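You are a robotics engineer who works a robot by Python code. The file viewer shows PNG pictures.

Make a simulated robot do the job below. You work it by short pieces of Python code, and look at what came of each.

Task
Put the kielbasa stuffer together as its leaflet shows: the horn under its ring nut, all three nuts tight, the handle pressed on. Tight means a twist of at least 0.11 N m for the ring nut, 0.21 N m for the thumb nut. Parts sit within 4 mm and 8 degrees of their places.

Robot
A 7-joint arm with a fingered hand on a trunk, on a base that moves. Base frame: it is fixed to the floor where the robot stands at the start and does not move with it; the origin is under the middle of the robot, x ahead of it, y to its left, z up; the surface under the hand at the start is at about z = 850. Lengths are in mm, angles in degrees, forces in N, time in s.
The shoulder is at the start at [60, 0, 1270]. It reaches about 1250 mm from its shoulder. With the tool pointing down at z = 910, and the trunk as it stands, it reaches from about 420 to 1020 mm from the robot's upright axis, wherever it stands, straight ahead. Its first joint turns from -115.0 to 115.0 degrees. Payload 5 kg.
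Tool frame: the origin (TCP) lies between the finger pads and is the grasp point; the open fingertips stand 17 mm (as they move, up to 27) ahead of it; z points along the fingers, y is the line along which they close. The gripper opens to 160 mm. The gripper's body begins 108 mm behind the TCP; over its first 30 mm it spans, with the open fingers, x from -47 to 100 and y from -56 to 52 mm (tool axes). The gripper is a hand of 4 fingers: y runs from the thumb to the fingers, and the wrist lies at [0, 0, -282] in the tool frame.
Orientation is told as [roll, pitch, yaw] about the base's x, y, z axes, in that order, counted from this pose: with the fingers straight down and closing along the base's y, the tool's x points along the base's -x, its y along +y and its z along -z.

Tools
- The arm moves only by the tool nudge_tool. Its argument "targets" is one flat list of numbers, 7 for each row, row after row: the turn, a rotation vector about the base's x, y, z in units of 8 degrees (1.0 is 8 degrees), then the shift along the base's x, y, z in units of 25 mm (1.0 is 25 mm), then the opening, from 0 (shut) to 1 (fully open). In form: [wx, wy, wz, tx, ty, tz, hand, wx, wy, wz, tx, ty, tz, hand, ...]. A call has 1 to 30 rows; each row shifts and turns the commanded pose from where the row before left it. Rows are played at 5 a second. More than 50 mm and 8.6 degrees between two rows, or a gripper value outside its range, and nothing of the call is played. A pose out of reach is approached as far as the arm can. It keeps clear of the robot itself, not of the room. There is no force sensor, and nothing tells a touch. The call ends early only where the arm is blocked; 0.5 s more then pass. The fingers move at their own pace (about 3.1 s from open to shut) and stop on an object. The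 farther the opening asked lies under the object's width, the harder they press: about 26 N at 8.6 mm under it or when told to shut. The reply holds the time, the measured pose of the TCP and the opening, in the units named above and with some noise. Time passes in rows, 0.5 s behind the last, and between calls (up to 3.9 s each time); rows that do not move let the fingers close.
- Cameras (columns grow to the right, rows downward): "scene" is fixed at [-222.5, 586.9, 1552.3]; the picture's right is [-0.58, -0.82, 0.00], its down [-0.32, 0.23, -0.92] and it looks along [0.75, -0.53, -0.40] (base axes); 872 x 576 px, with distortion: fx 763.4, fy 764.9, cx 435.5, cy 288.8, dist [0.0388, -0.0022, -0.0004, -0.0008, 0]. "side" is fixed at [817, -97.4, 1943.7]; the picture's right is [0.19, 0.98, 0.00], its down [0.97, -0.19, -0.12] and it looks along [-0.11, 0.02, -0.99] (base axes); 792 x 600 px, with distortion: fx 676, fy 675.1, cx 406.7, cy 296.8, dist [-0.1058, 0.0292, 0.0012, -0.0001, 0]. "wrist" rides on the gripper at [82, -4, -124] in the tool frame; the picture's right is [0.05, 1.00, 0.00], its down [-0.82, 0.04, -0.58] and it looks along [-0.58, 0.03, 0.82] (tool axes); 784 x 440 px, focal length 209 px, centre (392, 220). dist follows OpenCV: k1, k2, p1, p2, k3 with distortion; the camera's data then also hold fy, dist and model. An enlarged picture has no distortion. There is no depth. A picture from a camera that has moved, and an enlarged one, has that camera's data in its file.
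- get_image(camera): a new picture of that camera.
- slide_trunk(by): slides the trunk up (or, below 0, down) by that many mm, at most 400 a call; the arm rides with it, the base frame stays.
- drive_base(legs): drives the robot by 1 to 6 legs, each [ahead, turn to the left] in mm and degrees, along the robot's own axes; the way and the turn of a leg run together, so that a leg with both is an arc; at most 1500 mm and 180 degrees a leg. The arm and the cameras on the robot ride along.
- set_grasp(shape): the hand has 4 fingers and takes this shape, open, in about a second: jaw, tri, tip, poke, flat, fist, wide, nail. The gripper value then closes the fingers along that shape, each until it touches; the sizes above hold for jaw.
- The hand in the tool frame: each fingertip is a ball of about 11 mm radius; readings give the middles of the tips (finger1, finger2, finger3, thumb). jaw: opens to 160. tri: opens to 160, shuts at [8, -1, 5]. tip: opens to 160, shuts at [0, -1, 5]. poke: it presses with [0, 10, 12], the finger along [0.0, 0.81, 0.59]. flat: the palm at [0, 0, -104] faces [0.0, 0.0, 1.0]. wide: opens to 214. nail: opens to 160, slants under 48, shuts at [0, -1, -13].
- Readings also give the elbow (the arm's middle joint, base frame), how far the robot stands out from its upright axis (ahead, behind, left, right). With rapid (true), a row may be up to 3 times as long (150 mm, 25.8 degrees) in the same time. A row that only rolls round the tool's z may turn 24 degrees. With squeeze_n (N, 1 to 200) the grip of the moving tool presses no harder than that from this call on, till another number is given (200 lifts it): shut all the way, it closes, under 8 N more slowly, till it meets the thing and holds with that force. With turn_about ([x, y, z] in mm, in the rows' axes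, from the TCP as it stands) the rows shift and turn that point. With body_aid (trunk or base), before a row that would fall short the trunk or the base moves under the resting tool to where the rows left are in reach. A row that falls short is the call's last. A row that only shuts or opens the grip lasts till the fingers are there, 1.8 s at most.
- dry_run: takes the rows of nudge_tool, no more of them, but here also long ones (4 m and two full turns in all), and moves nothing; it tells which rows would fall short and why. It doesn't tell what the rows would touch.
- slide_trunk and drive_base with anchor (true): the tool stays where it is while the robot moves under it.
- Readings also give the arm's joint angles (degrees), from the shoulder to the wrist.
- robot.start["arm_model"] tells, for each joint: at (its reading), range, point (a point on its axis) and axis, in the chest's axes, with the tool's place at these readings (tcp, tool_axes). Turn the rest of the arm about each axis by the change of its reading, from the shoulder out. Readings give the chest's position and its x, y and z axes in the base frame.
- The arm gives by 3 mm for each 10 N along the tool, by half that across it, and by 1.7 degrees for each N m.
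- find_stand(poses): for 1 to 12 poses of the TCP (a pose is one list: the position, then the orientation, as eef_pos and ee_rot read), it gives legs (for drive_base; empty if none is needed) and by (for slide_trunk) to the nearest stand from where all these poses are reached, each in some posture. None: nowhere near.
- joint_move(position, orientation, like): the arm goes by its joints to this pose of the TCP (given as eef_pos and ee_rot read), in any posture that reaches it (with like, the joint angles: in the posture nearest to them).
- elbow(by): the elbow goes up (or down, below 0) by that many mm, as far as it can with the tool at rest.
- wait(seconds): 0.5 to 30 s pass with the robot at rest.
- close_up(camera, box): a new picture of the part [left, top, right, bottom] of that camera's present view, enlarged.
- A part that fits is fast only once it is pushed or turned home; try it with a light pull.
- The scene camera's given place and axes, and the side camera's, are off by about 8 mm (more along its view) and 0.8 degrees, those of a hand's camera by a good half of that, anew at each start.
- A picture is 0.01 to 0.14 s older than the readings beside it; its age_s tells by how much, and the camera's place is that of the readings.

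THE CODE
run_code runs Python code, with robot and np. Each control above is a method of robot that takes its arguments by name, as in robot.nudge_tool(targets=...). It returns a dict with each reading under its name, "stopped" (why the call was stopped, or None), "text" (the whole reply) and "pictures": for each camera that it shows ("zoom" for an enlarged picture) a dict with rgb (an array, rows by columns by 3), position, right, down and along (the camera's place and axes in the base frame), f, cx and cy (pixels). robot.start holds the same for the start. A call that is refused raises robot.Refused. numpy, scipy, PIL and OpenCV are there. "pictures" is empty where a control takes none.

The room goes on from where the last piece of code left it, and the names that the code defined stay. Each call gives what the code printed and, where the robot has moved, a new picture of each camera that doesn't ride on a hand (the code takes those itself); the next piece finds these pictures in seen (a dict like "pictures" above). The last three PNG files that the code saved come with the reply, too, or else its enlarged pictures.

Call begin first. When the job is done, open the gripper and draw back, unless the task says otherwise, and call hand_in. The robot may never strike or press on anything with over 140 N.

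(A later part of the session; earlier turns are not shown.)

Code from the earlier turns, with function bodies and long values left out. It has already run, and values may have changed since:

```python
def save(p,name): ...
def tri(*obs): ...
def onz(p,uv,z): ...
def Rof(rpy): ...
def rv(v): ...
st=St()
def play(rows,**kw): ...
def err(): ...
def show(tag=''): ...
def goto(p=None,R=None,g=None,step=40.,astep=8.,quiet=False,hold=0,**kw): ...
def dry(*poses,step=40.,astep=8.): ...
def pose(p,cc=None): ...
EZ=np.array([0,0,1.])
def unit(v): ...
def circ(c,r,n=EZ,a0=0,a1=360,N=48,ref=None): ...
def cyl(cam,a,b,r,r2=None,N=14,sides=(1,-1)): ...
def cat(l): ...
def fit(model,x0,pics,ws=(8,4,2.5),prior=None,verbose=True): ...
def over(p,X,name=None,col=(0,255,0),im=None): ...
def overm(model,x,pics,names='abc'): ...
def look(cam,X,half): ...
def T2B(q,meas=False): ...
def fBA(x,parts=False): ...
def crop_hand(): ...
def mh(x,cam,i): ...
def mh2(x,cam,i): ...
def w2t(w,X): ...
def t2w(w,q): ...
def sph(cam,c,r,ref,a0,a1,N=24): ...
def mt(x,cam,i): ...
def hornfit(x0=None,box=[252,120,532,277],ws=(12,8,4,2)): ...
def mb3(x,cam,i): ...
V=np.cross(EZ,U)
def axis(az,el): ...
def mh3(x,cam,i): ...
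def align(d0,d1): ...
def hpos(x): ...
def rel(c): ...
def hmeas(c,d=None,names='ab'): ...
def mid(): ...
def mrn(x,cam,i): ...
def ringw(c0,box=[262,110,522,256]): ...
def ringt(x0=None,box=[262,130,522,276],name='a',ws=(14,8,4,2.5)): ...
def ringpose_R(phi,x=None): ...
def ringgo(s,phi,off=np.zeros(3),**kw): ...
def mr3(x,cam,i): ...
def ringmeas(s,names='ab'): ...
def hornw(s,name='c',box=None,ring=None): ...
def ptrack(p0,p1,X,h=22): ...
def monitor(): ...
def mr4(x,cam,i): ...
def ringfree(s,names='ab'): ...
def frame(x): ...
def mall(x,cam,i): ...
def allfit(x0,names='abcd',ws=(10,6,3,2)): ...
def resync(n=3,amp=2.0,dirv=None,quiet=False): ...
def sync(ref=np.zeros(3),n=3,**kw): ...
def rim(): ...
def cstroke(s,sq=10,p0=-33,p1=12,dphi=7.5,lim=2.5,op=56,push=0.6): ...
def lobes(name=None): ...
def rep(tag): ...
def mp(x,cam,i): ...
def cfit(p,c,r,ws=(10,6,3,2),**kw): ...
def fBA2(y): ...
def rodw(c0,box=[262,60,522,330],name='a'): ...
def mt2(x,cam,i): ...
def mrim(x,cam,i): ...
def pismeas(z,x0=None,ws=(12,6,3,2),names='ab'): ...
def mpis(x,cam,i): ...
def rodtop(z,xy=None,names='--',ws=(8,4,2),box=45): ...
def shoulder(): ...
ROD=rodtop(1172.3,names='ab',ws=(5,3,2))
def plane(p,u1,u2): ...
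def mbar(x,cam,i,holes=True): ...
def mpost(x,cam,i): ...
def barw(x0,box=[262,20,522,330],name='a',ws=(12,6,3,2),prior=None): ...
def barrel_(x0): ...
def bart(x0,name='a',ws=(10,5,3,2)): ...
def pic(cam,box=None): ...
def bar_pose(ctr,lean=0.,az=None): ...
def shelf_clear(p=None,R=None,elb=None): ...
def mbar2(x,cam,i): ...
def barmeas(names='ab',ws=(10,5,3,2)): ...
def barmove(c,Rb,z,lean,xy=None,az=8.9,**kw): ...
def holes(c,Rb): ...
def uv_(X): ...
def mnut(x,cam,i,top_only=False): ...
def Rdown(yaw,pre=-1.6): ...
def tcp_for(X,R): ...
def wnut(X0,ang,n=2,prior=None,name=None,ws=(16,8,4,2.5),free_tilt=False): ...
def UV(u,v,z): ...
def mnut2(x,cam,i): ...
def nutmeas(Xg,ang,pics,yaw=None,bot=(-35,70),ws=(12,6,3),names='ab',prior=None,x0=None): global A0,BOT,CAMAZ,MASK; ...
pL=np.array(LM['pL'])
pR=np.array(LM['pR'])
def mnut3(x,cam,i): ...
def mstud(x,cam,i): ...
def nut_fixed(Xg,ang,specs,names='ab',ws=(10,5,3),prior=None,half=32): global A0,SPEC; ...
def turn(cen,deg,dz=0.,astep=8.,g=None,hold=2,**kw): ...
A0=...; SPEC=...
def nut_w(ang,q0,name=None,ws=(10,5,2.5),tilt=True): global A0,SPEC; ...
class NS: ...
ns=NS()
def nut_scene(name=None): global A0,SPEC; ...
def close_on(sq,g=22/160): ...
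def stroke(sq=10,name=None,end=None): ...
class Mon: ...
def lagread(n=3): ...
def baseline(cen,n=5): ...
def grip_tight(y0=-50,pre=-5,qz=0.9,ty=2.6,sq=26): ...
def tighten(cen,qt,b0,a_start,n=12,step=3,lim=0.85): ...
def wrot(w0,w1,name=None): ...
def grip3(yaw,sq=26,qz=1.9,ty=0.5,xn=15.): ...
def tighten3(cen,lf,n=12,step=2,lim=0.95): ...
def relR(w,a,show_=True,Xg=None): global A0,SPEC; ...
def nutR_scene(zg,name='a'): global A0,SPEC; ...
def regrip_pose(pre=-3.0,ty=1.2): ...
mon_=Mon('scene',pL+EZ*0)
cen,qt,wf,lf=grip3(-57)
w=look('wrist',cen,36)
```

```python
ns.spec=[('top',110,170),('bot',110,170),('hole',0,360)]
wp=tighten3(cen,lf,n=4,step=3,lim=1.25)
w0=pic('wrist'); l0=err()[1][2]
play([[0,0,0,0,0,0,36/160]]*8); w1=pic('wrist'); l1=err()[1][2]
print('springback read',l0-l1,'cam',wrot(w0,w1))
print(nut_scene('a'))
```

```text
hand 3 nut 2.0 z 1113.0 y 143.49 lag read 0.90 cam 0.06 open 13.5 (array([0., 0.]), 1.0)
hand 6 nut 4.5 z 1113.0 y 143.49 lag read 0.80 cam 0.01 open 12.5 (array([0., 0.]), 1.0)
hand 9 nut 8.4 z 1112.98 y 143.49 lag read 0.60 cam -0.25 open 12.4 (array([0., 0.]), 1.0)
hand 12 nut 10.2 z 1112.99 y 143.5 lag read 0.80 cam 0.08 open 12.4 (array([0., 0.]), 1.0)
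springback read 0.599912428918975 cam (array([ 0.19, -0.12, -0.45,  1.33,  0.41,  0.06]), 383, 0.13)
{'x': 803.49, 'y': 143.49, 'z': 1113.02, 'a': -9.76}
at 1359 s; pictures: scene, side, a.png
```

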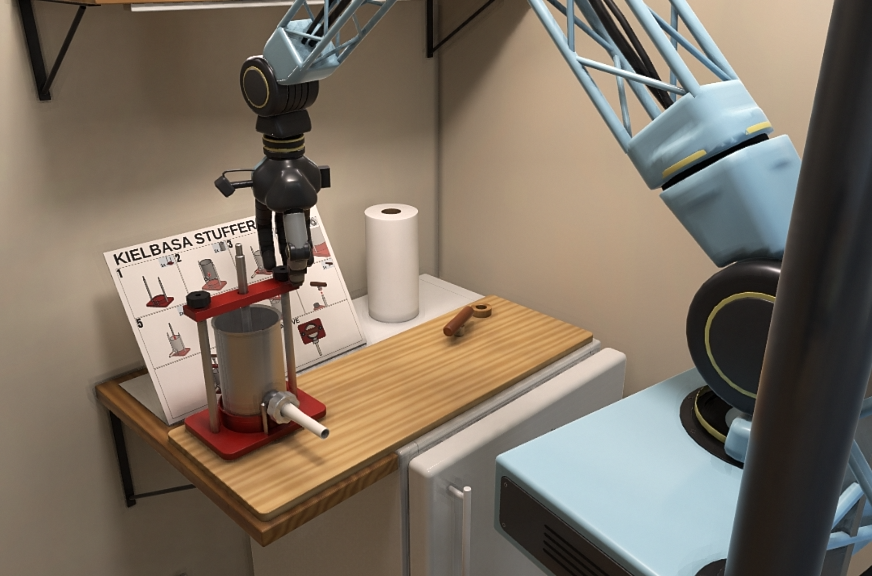

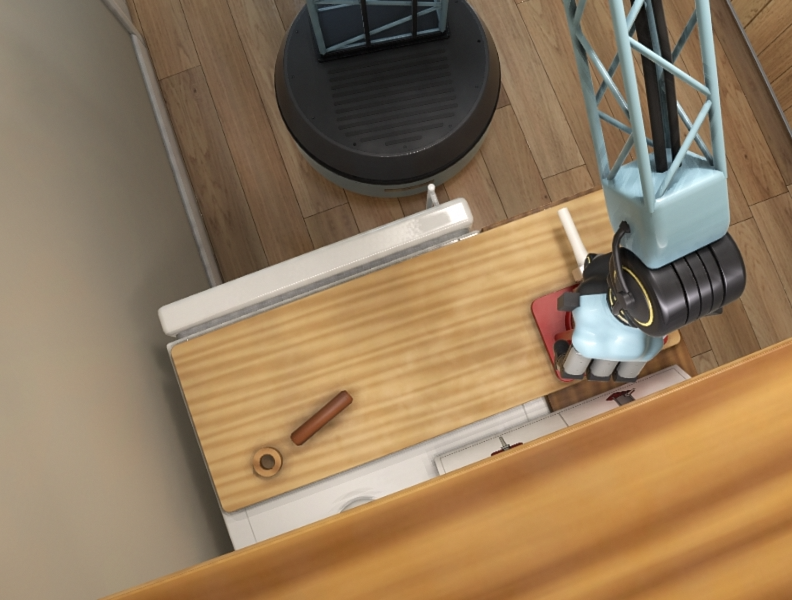

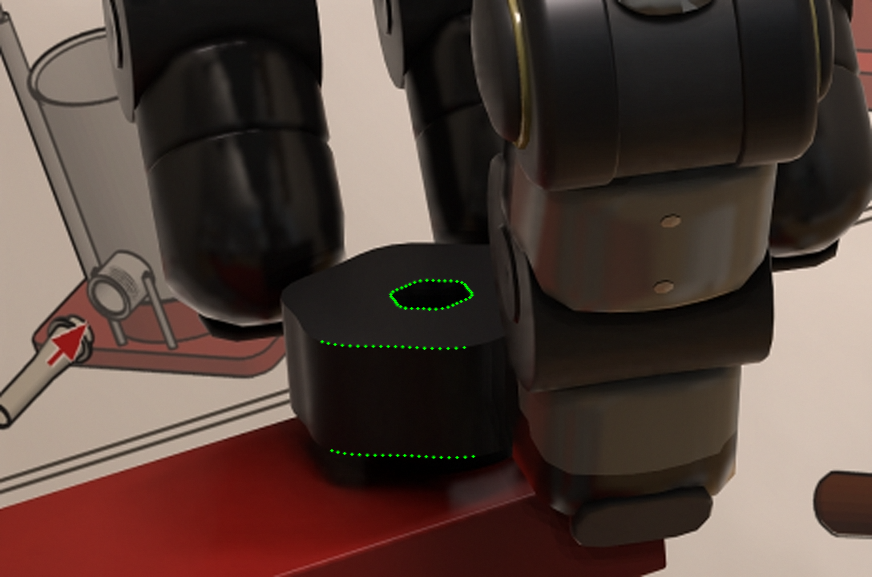

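```python
ns.ang=50.3; ns.q=qt.copy()
def tighten3w(cen,lf,qt,n=8,step=3,lim=1.15):
    global A0,SPEC
    def na(a):
        global A0,SPEC
        w=look('wrist',cen,36); yw=st.r['ee_rot'][2]; A0=a; SPEC=[[('top',yw+160,yw+280),('top',yw-15,yw+15),('hole',0,360)]]
        Xw=t2w(w,qt); x=fit(mnut3,dict(x=Xw[0],y=Xw[1],z=Xw[2],a=a),[w],ws=(12,6,3),prior=dict(z=.3),verbose=False); overm(mnut3,x,[w],'c'); return x['a']
    a_s=na(ns.ang); an=a_s; wp=pic('wrist'); cum=0; L=[]
    for k in range(n):
        turn(cen,-step,hold=2); wn=pic('wrist'); x,_,_=wrot(wp,wn); wp=wn; cum+=x[2]+step
        an=na(an-1); m=mon_(); L.append(err()[1][2]-lf)
        print(f"hand {(k+1)*step} nut {a_s-an:.1f} lag read {L[-1]:.2f} cam {cum:.2f} open {st.r['opening']}",m)
        if len(L)>1 and np.mean(L[-2:])>lim: break
        if np.abs(m[0]).max()>0.6: break
    w0=pic('wrist'); l0=err()[1][2]
    play([[0,0,0,0,0,0,36/160]]*8); w1=pic('wrist'); l1=err()[1][2]
    print('springback read',round(l0-l1,2),'cam',wrot(w0,w1)); ns.ang=na(an)%60; print('ang',ns.ang)
cen,qt,wf,lf=grip3(-93,qz=1.6)
tighten3w(cen,lf,qt,n=8)
```

```text
hover q [-0.18 -0.41  3.8 ] 50.14
gripped 16.0 [[30.1, 17.5, 6.1], [0.4, 20.4, 7.1], [-29.8, 6.7, 1.0], [0.4, -17.9, 3.1]] lag -0.19999992384557486 (array([-0.05, -0.07, -0.22, -0.16, -0.21, -0.79]), 365, 0.09) (array([0., 0.]), 1.0)
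hand 3 nut 0.2 lag read 0.10 cam 0.40 open 15.9 (array([0., 0.]), 1.0)
hand 6 nut 0.3 lag read 0.40 cam 0.59 open 15.3 (array([0., 0.]), 1.0)
hand 9 nut 1.1 lag read 0.50 cam 0.92 open 15.2 (array([0., 0.]), 1.0)
hand 12 nut 2.4 lag read 0.70 cam 0.95 open 14.5 (array([0., 0.]), 1.0)
hand 15 nut 4.4 lag read 0.70 cam 1.01 open 14.2 (array([0., 0.]), 1.0)
hand 18 nut 6.5 lag read 0.90 cam 1.11 open 14.1 (array([0., 0.]), 0.99)
hand 21 nut 9.1 lag read 1.00 cam 1.20 open 14.1 (array([0., 0.]), 0.99)
hand 24 nut 12.1 lag read 0.90 cam 1.30 open 14.1 (array([0., 0.]), 0.99)
springback read 0.5 cam (array([ 0.14,  0.02, -0.57,  1.55,  0.33, -0.11]), 367, 0.15)
ang 39.19
at 1374 s; pictures: scene, side, b.png, c.png
```

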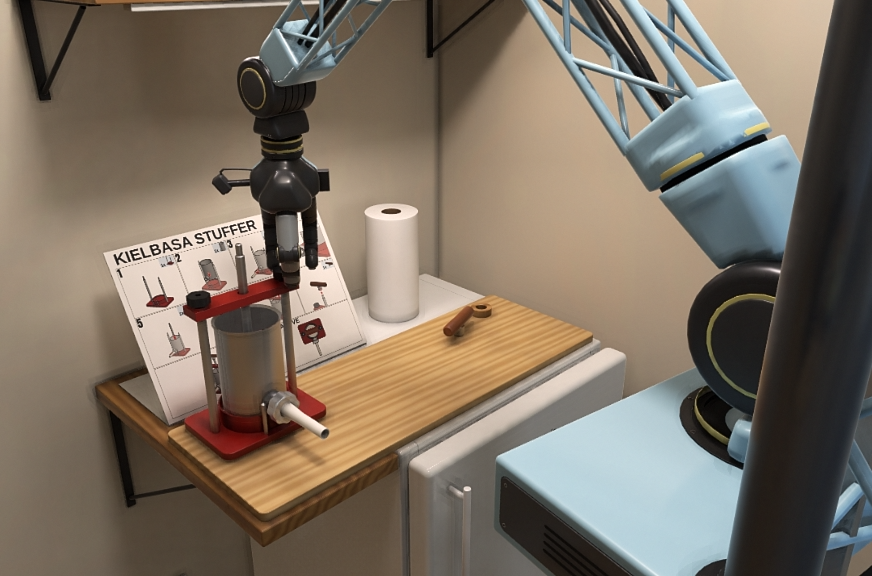

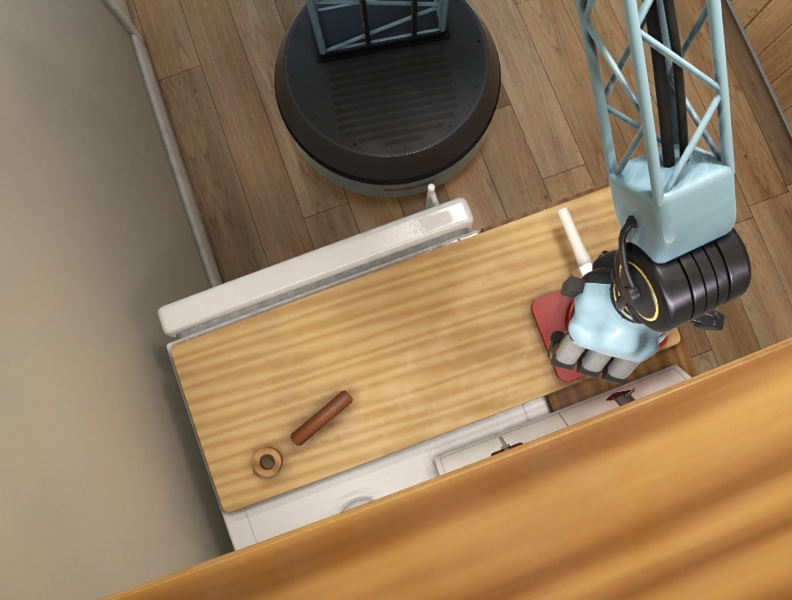

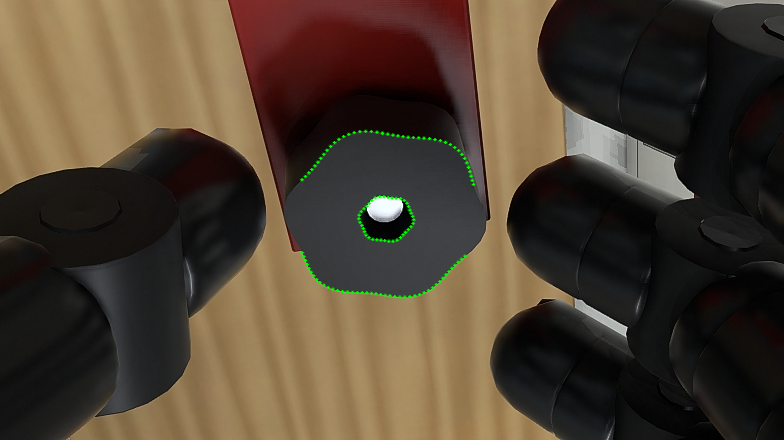

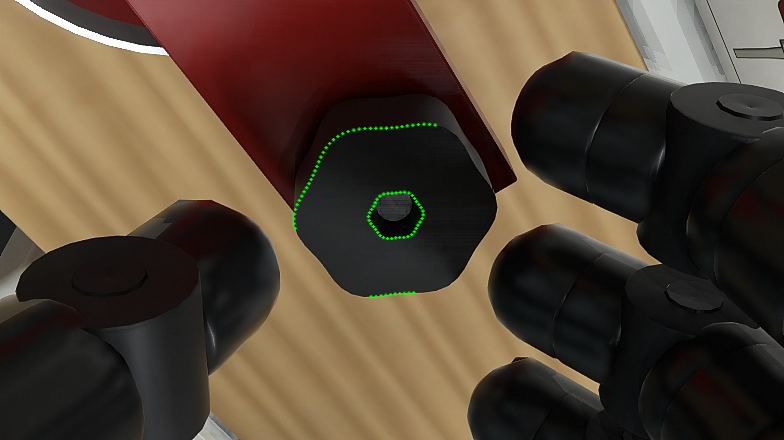

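```python
angR=ns.ang
goto(st.p+EZ*16-V*4,step=6,quiet=True)
goto(st.p+EZ*16-V*10,Rdown(-90),step=10,quiet=True)
goto(UV(-135,-80,1150),Rdown(-81),step=25,quiet=True,g=40/160)
goto(UV(-150,150,1150),step=35,quiet=True)
turn(st.p.copy(),192,astep=8.4); sync(); show()
cL=np.array([781.6,284.8,1113.8])
R=Rdown(111,-4)
dry((cL+EZ*30+V*60,R),(cL+EZ*18,R),(cL+V*15,R),(cL+V*15,Rdown(85,-4)))
goto(cL+EZ*30+V*70,R,step=30,quiet=True)
goto(cL+EZ*17,R,step=15,hold=2); print(shelf_clear(),st.r['elbow'])
ns.ang=14.0
q,xw=nut_w(ns.ang,st.R.T@(cL-st.p),tilt=False,name='c',ws=(24,12,5,2.5)); print(q,xw,T2B(q)); ns.q=q
```

```text
free-air error (U,V,z) [0.3 0.6 0.6] rot [-0.39 -0.08  0.  ]
 pos [ 620.4  338.4 1151. ] rpy [  1.6   0.4 111. ] open 39.6 | err [-0.67 -0.6   0.4 ] [-0. -0. -0.] | J [   9.4   41.8   58.2  100.9  -39.5   62.4 -138.1]
every row is in reach
fingertips at the last pose, as now bent (base frame): [[745.0, 272.0, 1109.0], [748.0, 302.0, 1110.0], [751.0, 331.0, 1110.0], [812.0, 296.0, 1108.0]]
 pos [ 782.1  284.5 1131.4] rpy [  4.   -0.2 111.2] open 39.6 | err [ 0.5 -0.3  0.6] [0.19 0.07 0.2 ] | J [   8.1   54.3   53.3   77.4  -41.9   73.2 -153.1]
(48.4, 44.9) [486.8, -19.7, 1542.4]
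[-0.06 -1.09 16.97] {'x': 781.97, 'y': 284.58, 'z': 1114.4, 'a': 14.55} [ 781.49  284.83 1113.8 ]
at 1392 s; pictures: scene, side, c.png
```

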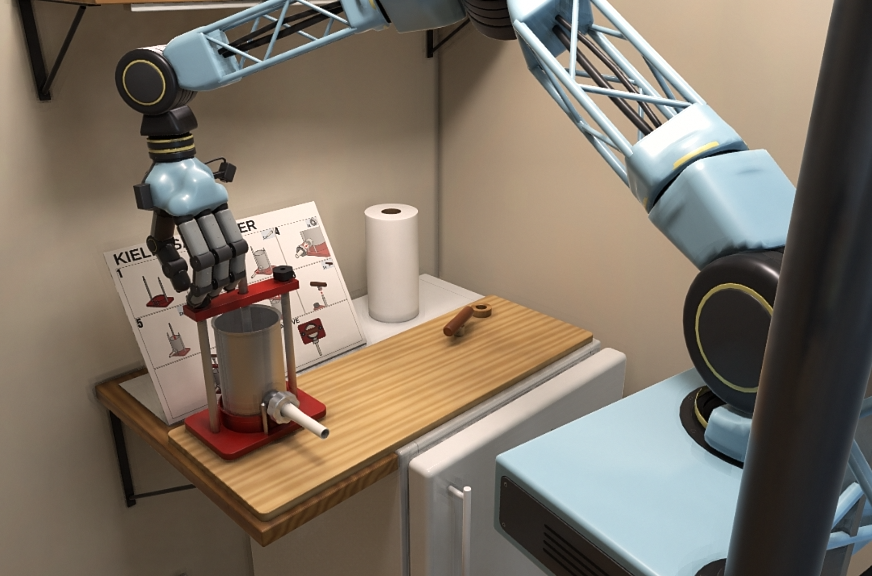

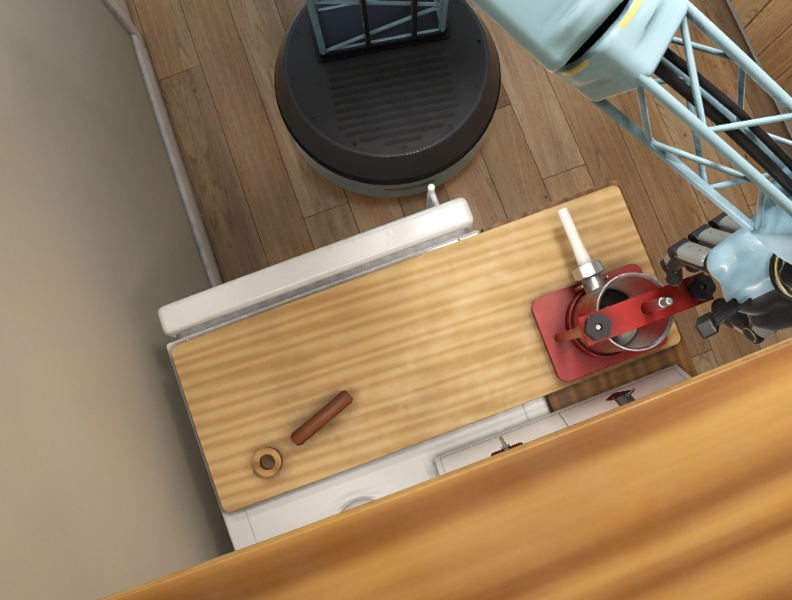

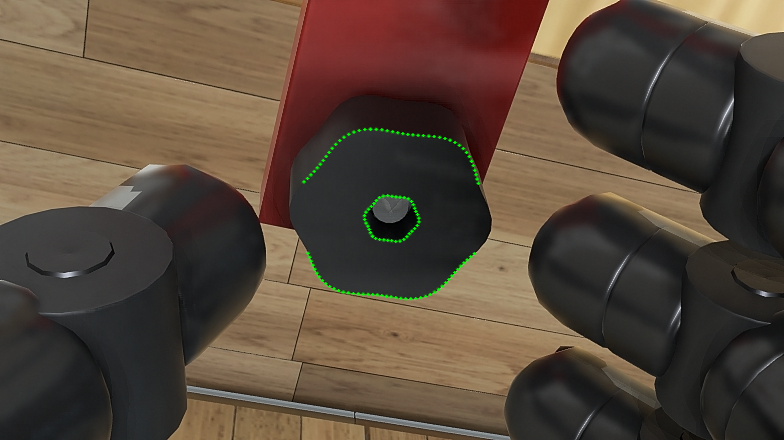

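```python
st.r=robot.elbow(by=60); print(st.r['elbow'],st.r['stopped']); sync()
q,xw=nut_w(ns.ang,ns.q,tilt=False,ws=(16,8,4,2.5)); ns.q=q; print(q)
mon_=Mon('scene',pR+EZ*0)
cen,qt,wf,lf=grip3(109,qz=1.7)
tighten3w(cen,lf,qt,n=7)
```

```text
[441.5, 65.0, 1594.8] None
free-air error (U,V,z) [-0.42 -0.34 -0.17] rot [0.2  0.04 0.2 ]
[-0.02 -1.64 17.81]
hover q [0.06 0.08 4.44] 14.49
gripped 14.3 [[29.9, 18.9, 5.7], [-0.5, 18.2, 6.3], [-30.2, 7.1, 2.3], [-0.3, -18.6, 2.8]] lag 0.10008731723219566 (array([ 0.03,  0.06,  0.13,  0.82,  1.11, -0.57]), 341, 0.13) (array([0., 0.]), 1.0)
hand 3 nut 0.2 lag read 0.80 cam 0.61 open 14.2 (array([0., 0.]), 1.0)
hand 6 nut 1.7 lag read 0.80 cam 0.73 open 14.2 (array([0., 0.]), 1.0)
hand 9 nut 4.2 lag read 1.00 cam 1.02 open 14.3 (array([0., 0.]), 1.0)
hand 12 nut 7.4 lag read 0.90 cam 0.99 open 14.4 (array([0., 0.]), 1.0)
hand 15 nut 9.8 lag read 1.10 cam 0.98 open 14.3 (array([0., 0.]), 1.0)
hand 18 nut 12.7 lag read 1.10 cam 0.93 open 14.3 (array([0., 0.]), 1.0)
hand 21 nut 15.8 lag read 1.00 cam 0.78 open 14.3 (array([0., 0.]), 1.0)
springback read 0.9 cam (array([-0.16, -0.05, -0.89, -1.71, -1.56,  1.07]), 283, 0.2)
ang 59.38
at 1410 s; pictures: scene, side, b.png, c.png
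```

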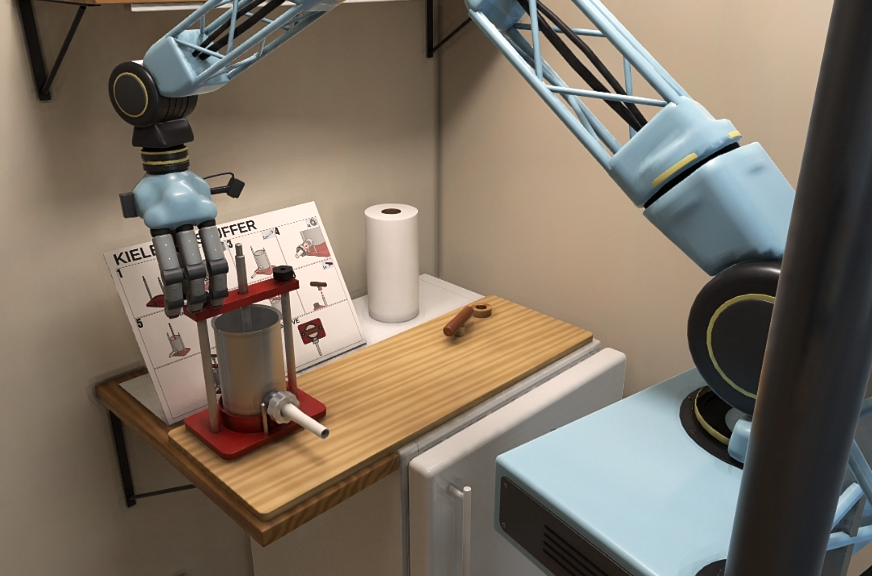

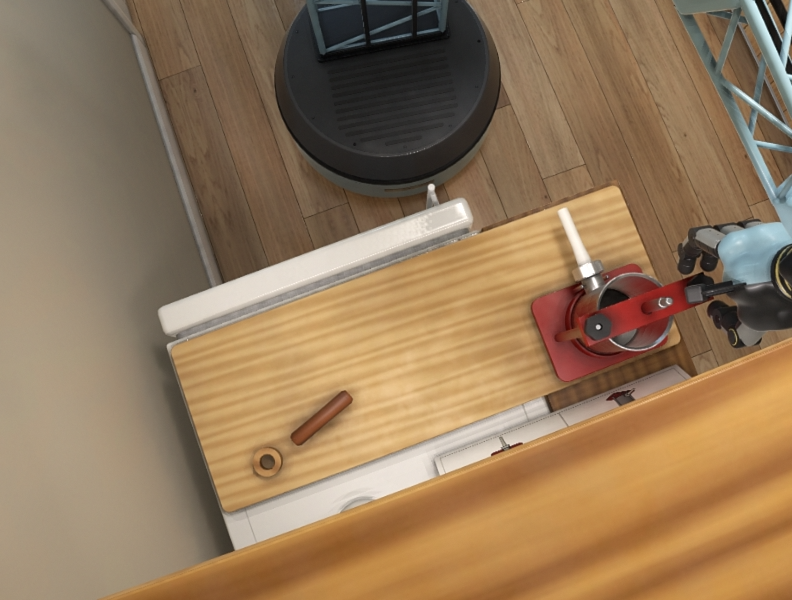

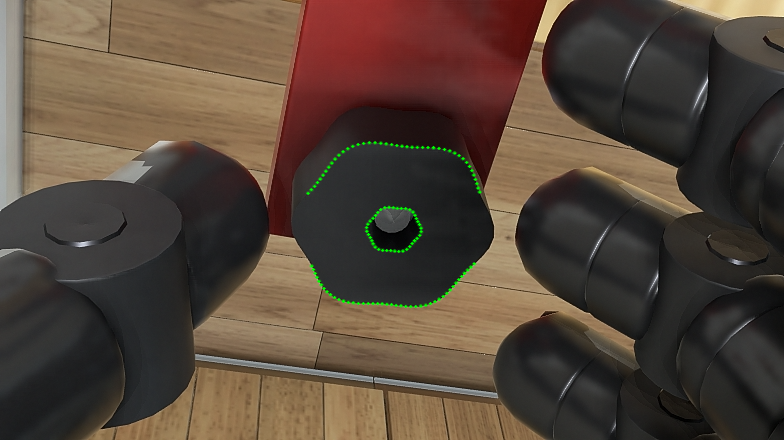

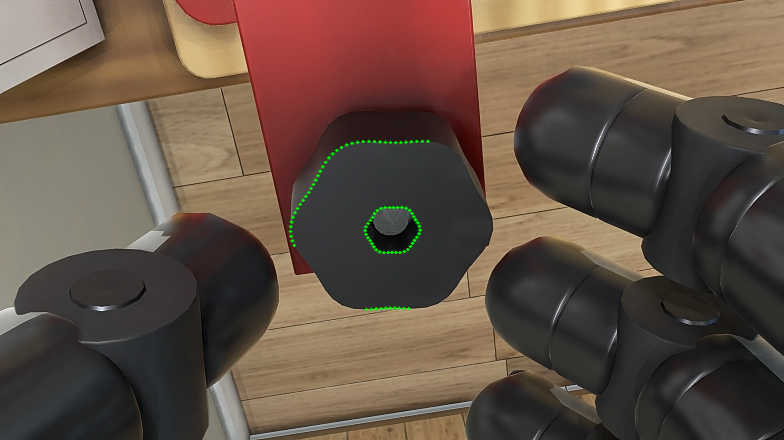

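```python
angL=ns.ang
goto(st.p+EZ*16+V*4,step=6,quiet=True)
goto(st.p+EZ*16+V*20,step=10,quiet=True)
goto(UV(-140,150,1150),Rdown(90),step=25,quiet=True,g=50/160)
turn(st.p.copy(),-171,astep=8.4)
goto(UV(-170,-150,1150),Rdown(-81),step=35,quiet=True)
goto(UV(-200,-250,1150),Rdown(-81),step=35,quiet=True); sync(); show()
H0=np.array([845,-240,895.])
ha=look('scene',H0,55); hb=look('side',H0,65); save(ha,'a.png'); save(hb,'b.png')
c_=pic('scene',[280,265,352,365]); save(c_,'c.png')
```

```text
free-air error (U,V,z) [0.76 0.17 1.6 ] rot [0.23 0.   0.07]
 pos [ 634.6  -63.2 1151.3] rpy [  1.6   0.2 -80.9] open 49.7 | err [ 0.17  1.07 -0.3 ] [-0.03 -0.01  0.03] | J [-12.5  20.9 -23.2 115.2  12.6  44.7 -27. ]
at 1425 s; pictures: scene, side, a.png, b.png, c.png
```

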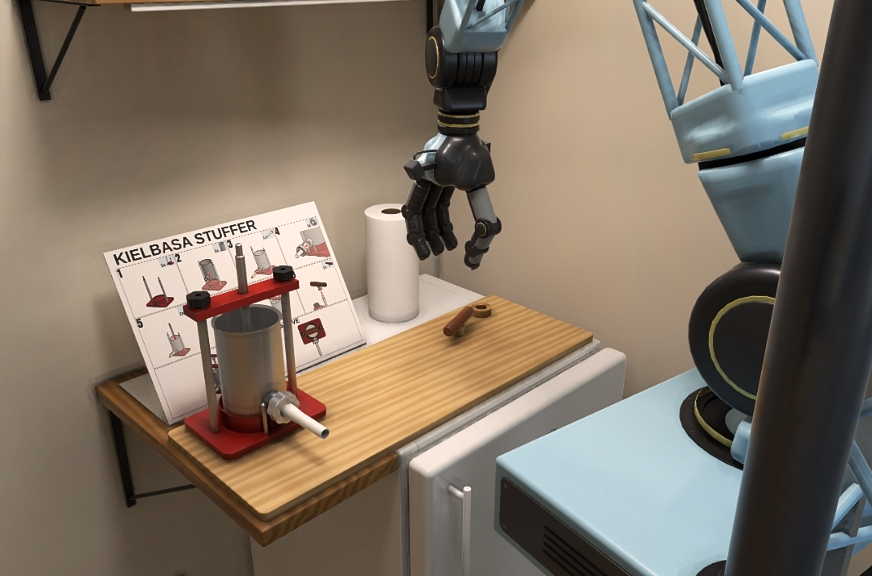

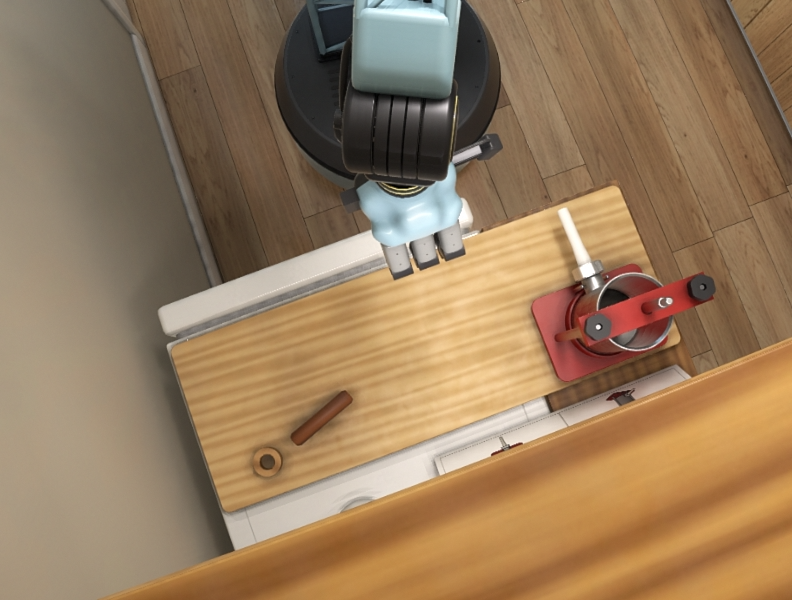

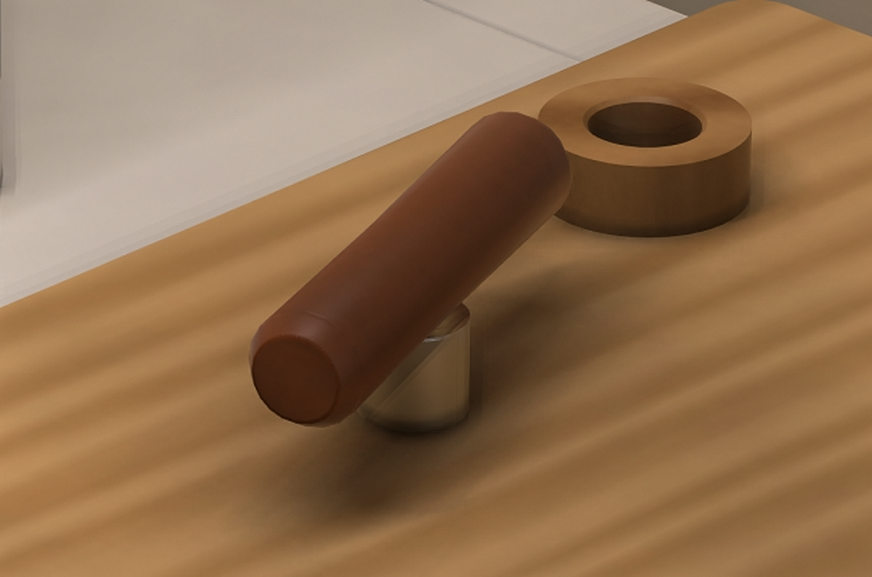

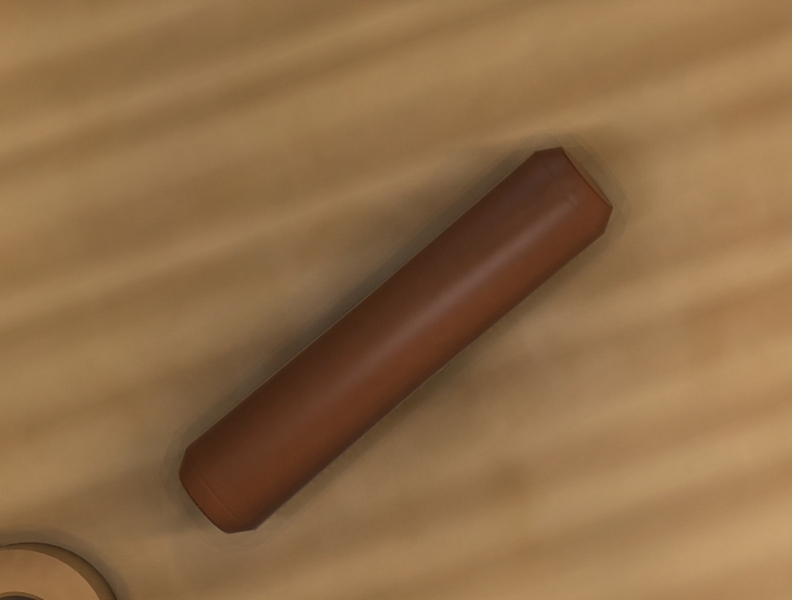

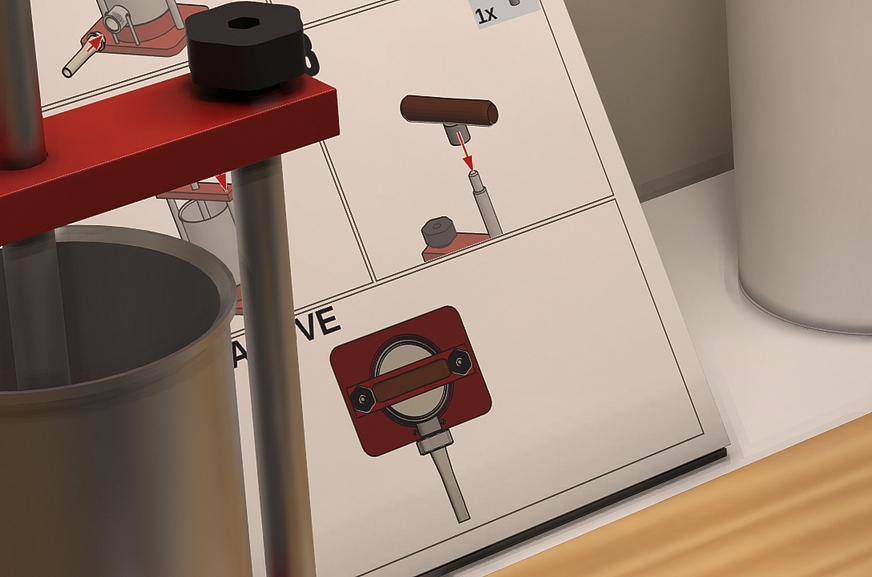

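```python
e1=onz(hb,(588,177),900); e2=onz(hb,(203,505),900); print(e1,e2,np.linalg.norm(e1-e2))
E1,r_=tri((ha,(295,380)),(hb,(588,177))); print(E1,r_)
def hframe(x):
    Rh=rv([0,0,x['az']])@rv([0,x.get('pit',0),0])@rv([x.get('rol',0),0,0]); return np.array([x['x'],x['y'],x['z']]),Rh
def mhan(x,cam,i):
    c,Rh=hframe(x); d=Rh[:,0]; n=Rh[:,2]; l=[]; L=x['L']
    for kind,*arg in HS[i]:
        if kind=='grip': l.append(cyl(cam,c+d*arg[0],c+d*arg[1],x['r'],N=max(4,int(abs(arg[1]-arg[0])/3)),sides=arg[2] if len(arg)>2 else (1,-1)))
        if kind=='end': l.append(circ(c+d*L*arg[0],x['re'],n=d,N=20))
        if kind=='endtop': l.append(circ(c+d*L*arg[0],x['re'],n=d,N=10,ref=cam-c,a0=-70,a1=70))
        if kind=='sock': l.append(cyl(cam,c-n*arg[0],c-n*(x['h']-1.5),x['rs'],N=10,sides=arg[1]))
        if kind=='sbot': l.append(circ(c-n*x['h'],x['rs'],n=n,N=14,ref=cam-c,a0=-70,a1=70))
    return cat(l)
HS=[[('grip',-44,44),('end',1),('sock',17,(1,)),('sbot',)],[('grip',-44,44),('endtop',1),('endtop',-1)]]
cH=(e1+e2)/2; cH[2]=E1[2]; azH=np.degrees(np.arctan2(*(e1-e2)[[1,0]]))
x0=dict(x=cH[0],y=cH[1],z=cH[2],az=azH,r=12,L=np.linalg.norm(e1-e2)/2,re=8.5,rs=10.5,h=cH[2]-866)
print(x0); overm(mhan,x0,[ha,hb],'ab')
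```

```text
[ 826.92 -193.47  900.  ] [ 880.63 -289.53  900.  ] 110.05212787103284
[ 826.85 -193.96  895.93] [0.1, 0.1]
{'x': np.float64(853.7731304556158), 'y': np.float64(-241.50336012902108), 'z': np.float64(895.9304983718384), 'az': np.float64(119.21050280830522), 'r': 12, 'L': np.float64(55.02606393551642), 're': 8.5, 'rs': 10.5, 'h': np.float64(29.93049837183844)}
at 1425 s; pictures: a.png, b.png
```

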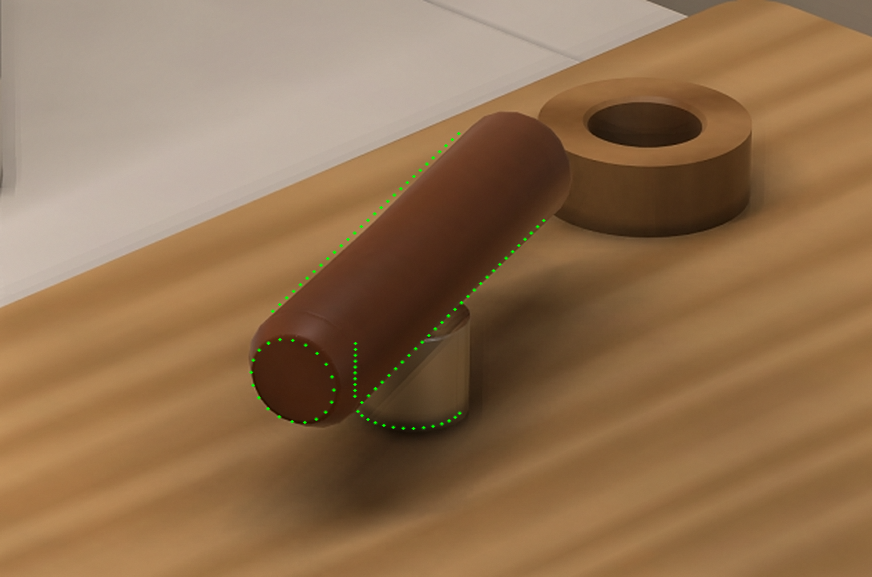

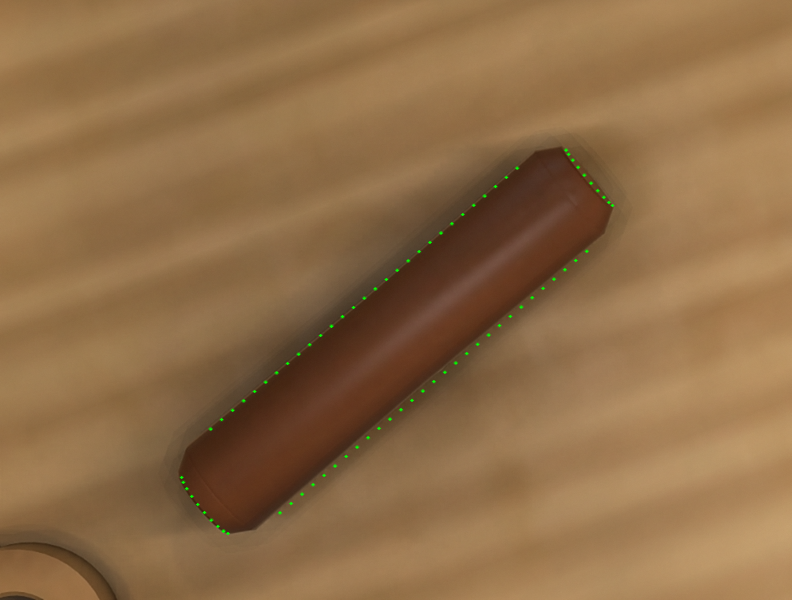

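```python
HS=[[('grip',-44,44),('end',1),('sock',17,(-1,)),('sbot',)],[('grip',-44,44),('endtop',1),('endtop',-1)]]
HN=fit(mhan,x0,[ha,hb],ws=(8,5,3)); overm(mhan,HN,[ha,hb],'ab')
RODv=np.array(ROD); print(RODv)
for lean in (0,10,15,20,25):
    R=rv(-V*lean)@Rof([0,0,-81.05])
    for dz in (10,35):
        p=RODv+EZ*(12+dz)-R@np.array([0,-1,5.])
        print(lean,dz,R[:,2].round(2),shelf_clear(p,R,np.array([400,120,1660.])))
```

```text
{'x': 853.45, 'y': -242.03, 'z': 895.96, 'az': 119.1, 'r': 11.51, 'L': 54.89, 're': 9.06, 'rs': 11.07, 'h': 30.13} med res 0.4 n 188
[ 792.25  212.99 1172.26]
0 10 [ 0.  0. -1.] (3.0, 13.3)
0 35 [ 0.  0. -1.] (-1.6, 13.3)
10 10 [ 0.17  0.03 -0.98] (50.2, 13.9)
10 35 [ 0.17  0.03 -0.98] (47.3, 13.9)
15 10 [ 0.26  0.04 -0.97] (74.4, 14.3)
15 35 [ 0.26  0.04 -0.97] (71.2, 14.3)
20 10 [ 0.34  0.05 -0.94] (98.3, 14.7)
20 35 [ 0.34  0.05 -0.94] (94.6, 14.7)
25 10 [ 0.42  0.07 -0.91] (121.4, 15.2)
25 35 [ 0.42  0.07 -0.91] (117.1, 15.2)
at 1425 s; pictures: a.png, b.png
```

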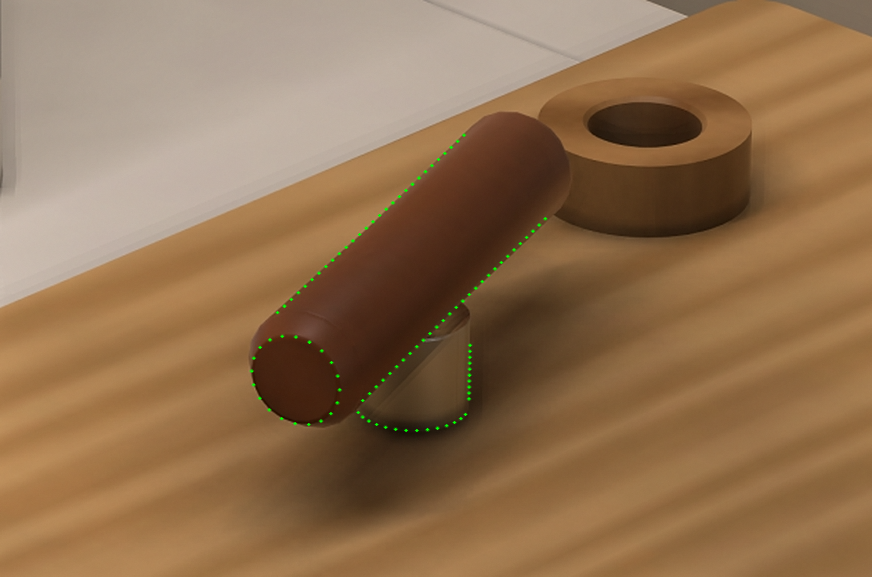

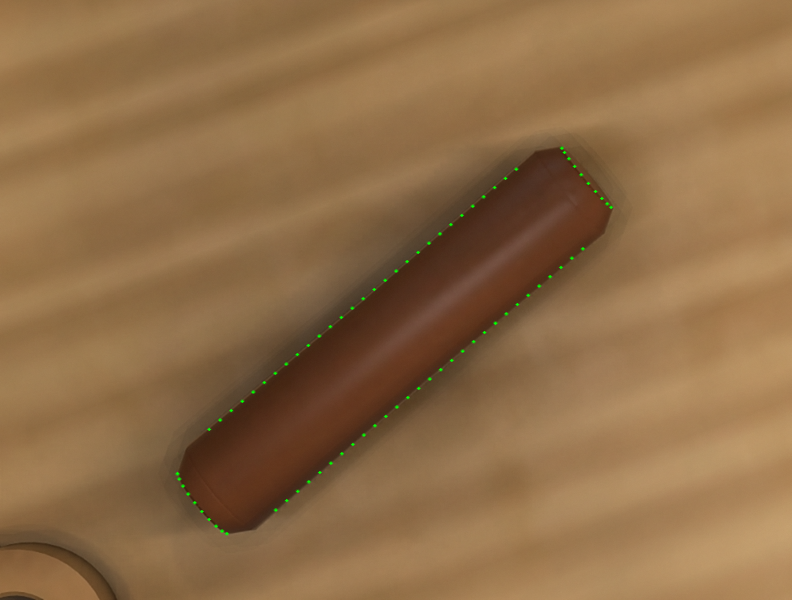

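```python
cH=np.array([HN['x'],HN['y'],HN['z']]); PINCH=np.array([0,-1.1,5.0])
RHn=Rdown(HN['az']-180,-10)
goto(tcp_for(cH+EZ*110,RHn),RHn,step=35,quiet=True,g=44/160)
sync()
goto(tcp_for(cH+EZ*32,RHn),RHn,step=15,hold=2)
def han_w(q0,az,name='c',spec=None,ws=(12,6,3),prior=None):
    global HS
    w=look('wrist',T2B(q0)+unit(np.r_[st.R[:2,0],0])*12,75); Xw=t2w(w,q0)
    HS=[spec or [('grip',-40,44),('endtop',1)]]
    x0=dict(HN); x0.update(x=Xw[0],y=Xw[1],z=Xw[2],az=az)
    pr=dict(r=1e-3,L=1e-3,re=1e-3,rs=1e-3,h=1e-3,z=.3); pr.update(prior or {})
    x=fit(mhan,x0,[w],ws=ws,prior=pr,verbose=False); overm(mhan,x,[w],name)
    return w2t(w,[x['x'],x['y'],x['z']]),x
q,x=han_w(st.R.T@(cH-st.p),HN['az']); print(q,x,T2B(q))
```

```text
free-air error (U,V,z) [-0.31 -0.03 -1.44] rot [-0.15 -0.16 -0.4 ]
 pos [ 853.8 -241.1  931.8] rpy [ 10.1  -0.1 -60.7] open 43.5 | err [ 0.16  0.83 -1.28] [-0.04 -0.14  0.2 ] | J [ 14.9  56.8  -8.   79.2  22.4  39.5 -64.8]
[ 2.09 -7.68 36.36] {'x': 851.78, 'y': -239.91, 'z': 894.65, 'az': 118.98, 'r': 11.51, 'L': 54.89, 're': 9.06, 'rs': 11.07, 'h': 30.13} [ 851.53 -240.7   895.93]
at 1432 s; pictures: scene, side, c.png
```

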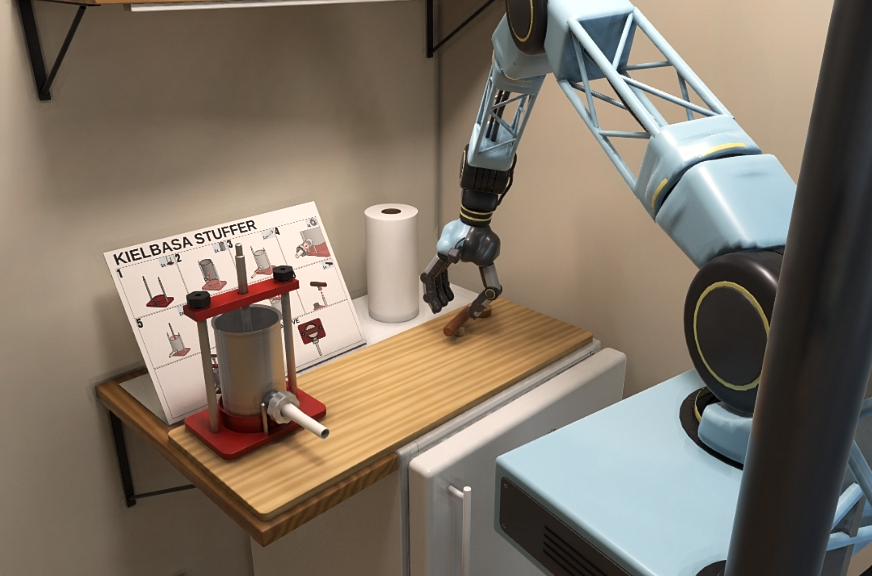

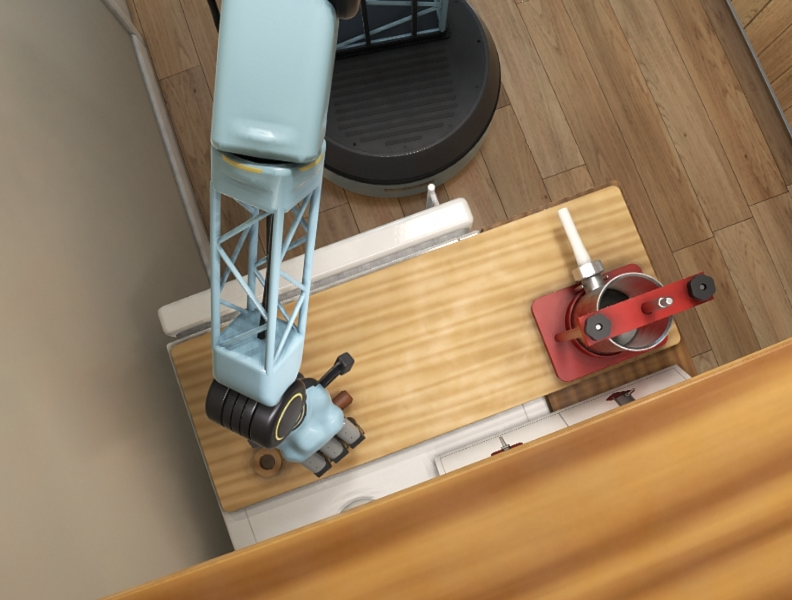

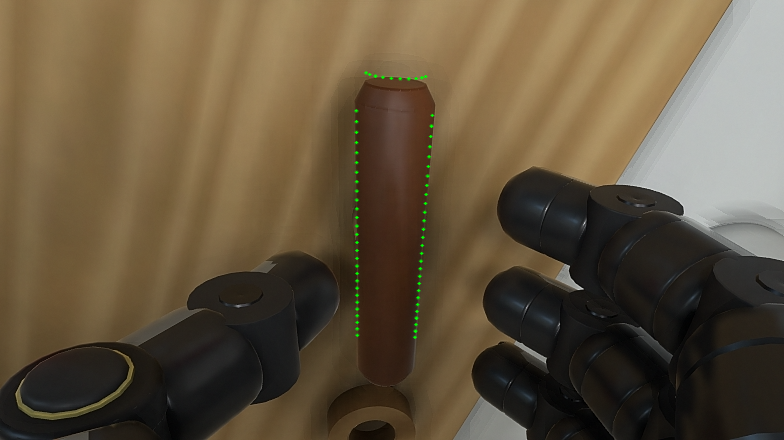

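```python
q0=q.copy(); q0[0]=-1.0; cHc=T2B(q0)
goto(tcp_for(cHc+EZ*10,RHn),RHn,step=8,g=38/160,hold=2,quiet=True)
q,x=han_w(st.R.T@(cHc-st.p),HN['az'],spec=[('grip',-44,44),('end',1)],ws=(7,4,2.5)); print(q,x,T2B(q)); cHc=T2B(q)
goto(tcp_for(cHc,RHn),RHn,step=5,hold=2,quiet=True)
q,x=han_w(st.R.T@(cHc-st.p),HN['az'],spec=[('grip',-44,44),('end',1)],ws=(7,4,2.5)); print(q,x,T2B(q))
print(st.r['fingertips'])
a=look('scene',cH,55); im=a['rgb'].copy()
for t_ in st.r['fingertips']:
    X=T2B(t_); im=over(a,circ(X,11,n=pose(a)[0]-X,N=24)[0],im=im)
save({'rgb':im},'a.png')
```

```text
[ 0.49 -1.56 17.53] {'x': 855.42, 'y': -243.05, 'z': 893.47, 'az': 119.2, 'r': 11.51, 'L': 54.89, 're': 9.06, 'rs': 11.07, 'h': 30.13} [ 854.31 -242.14  893.51]
[ 0.33 -0.83  2.51] {'x': 852.81, 'y': -242.4, 'z': 896.38, 'az': 119.17, 'r': 11.51, 'L': 54.89, 're': 9.06, 'rs': 11.07, 'h': 30.13} [ 854.   -241.93  896.01]
[[29.7, 29.5, 6.0], [-0.3, 29.8, 6.6], [-30.0, 29.0, 6.0], [0.5, -31.2, 4.6]]
at 1435 s; pictures: scene, side, c.png, a.png
```

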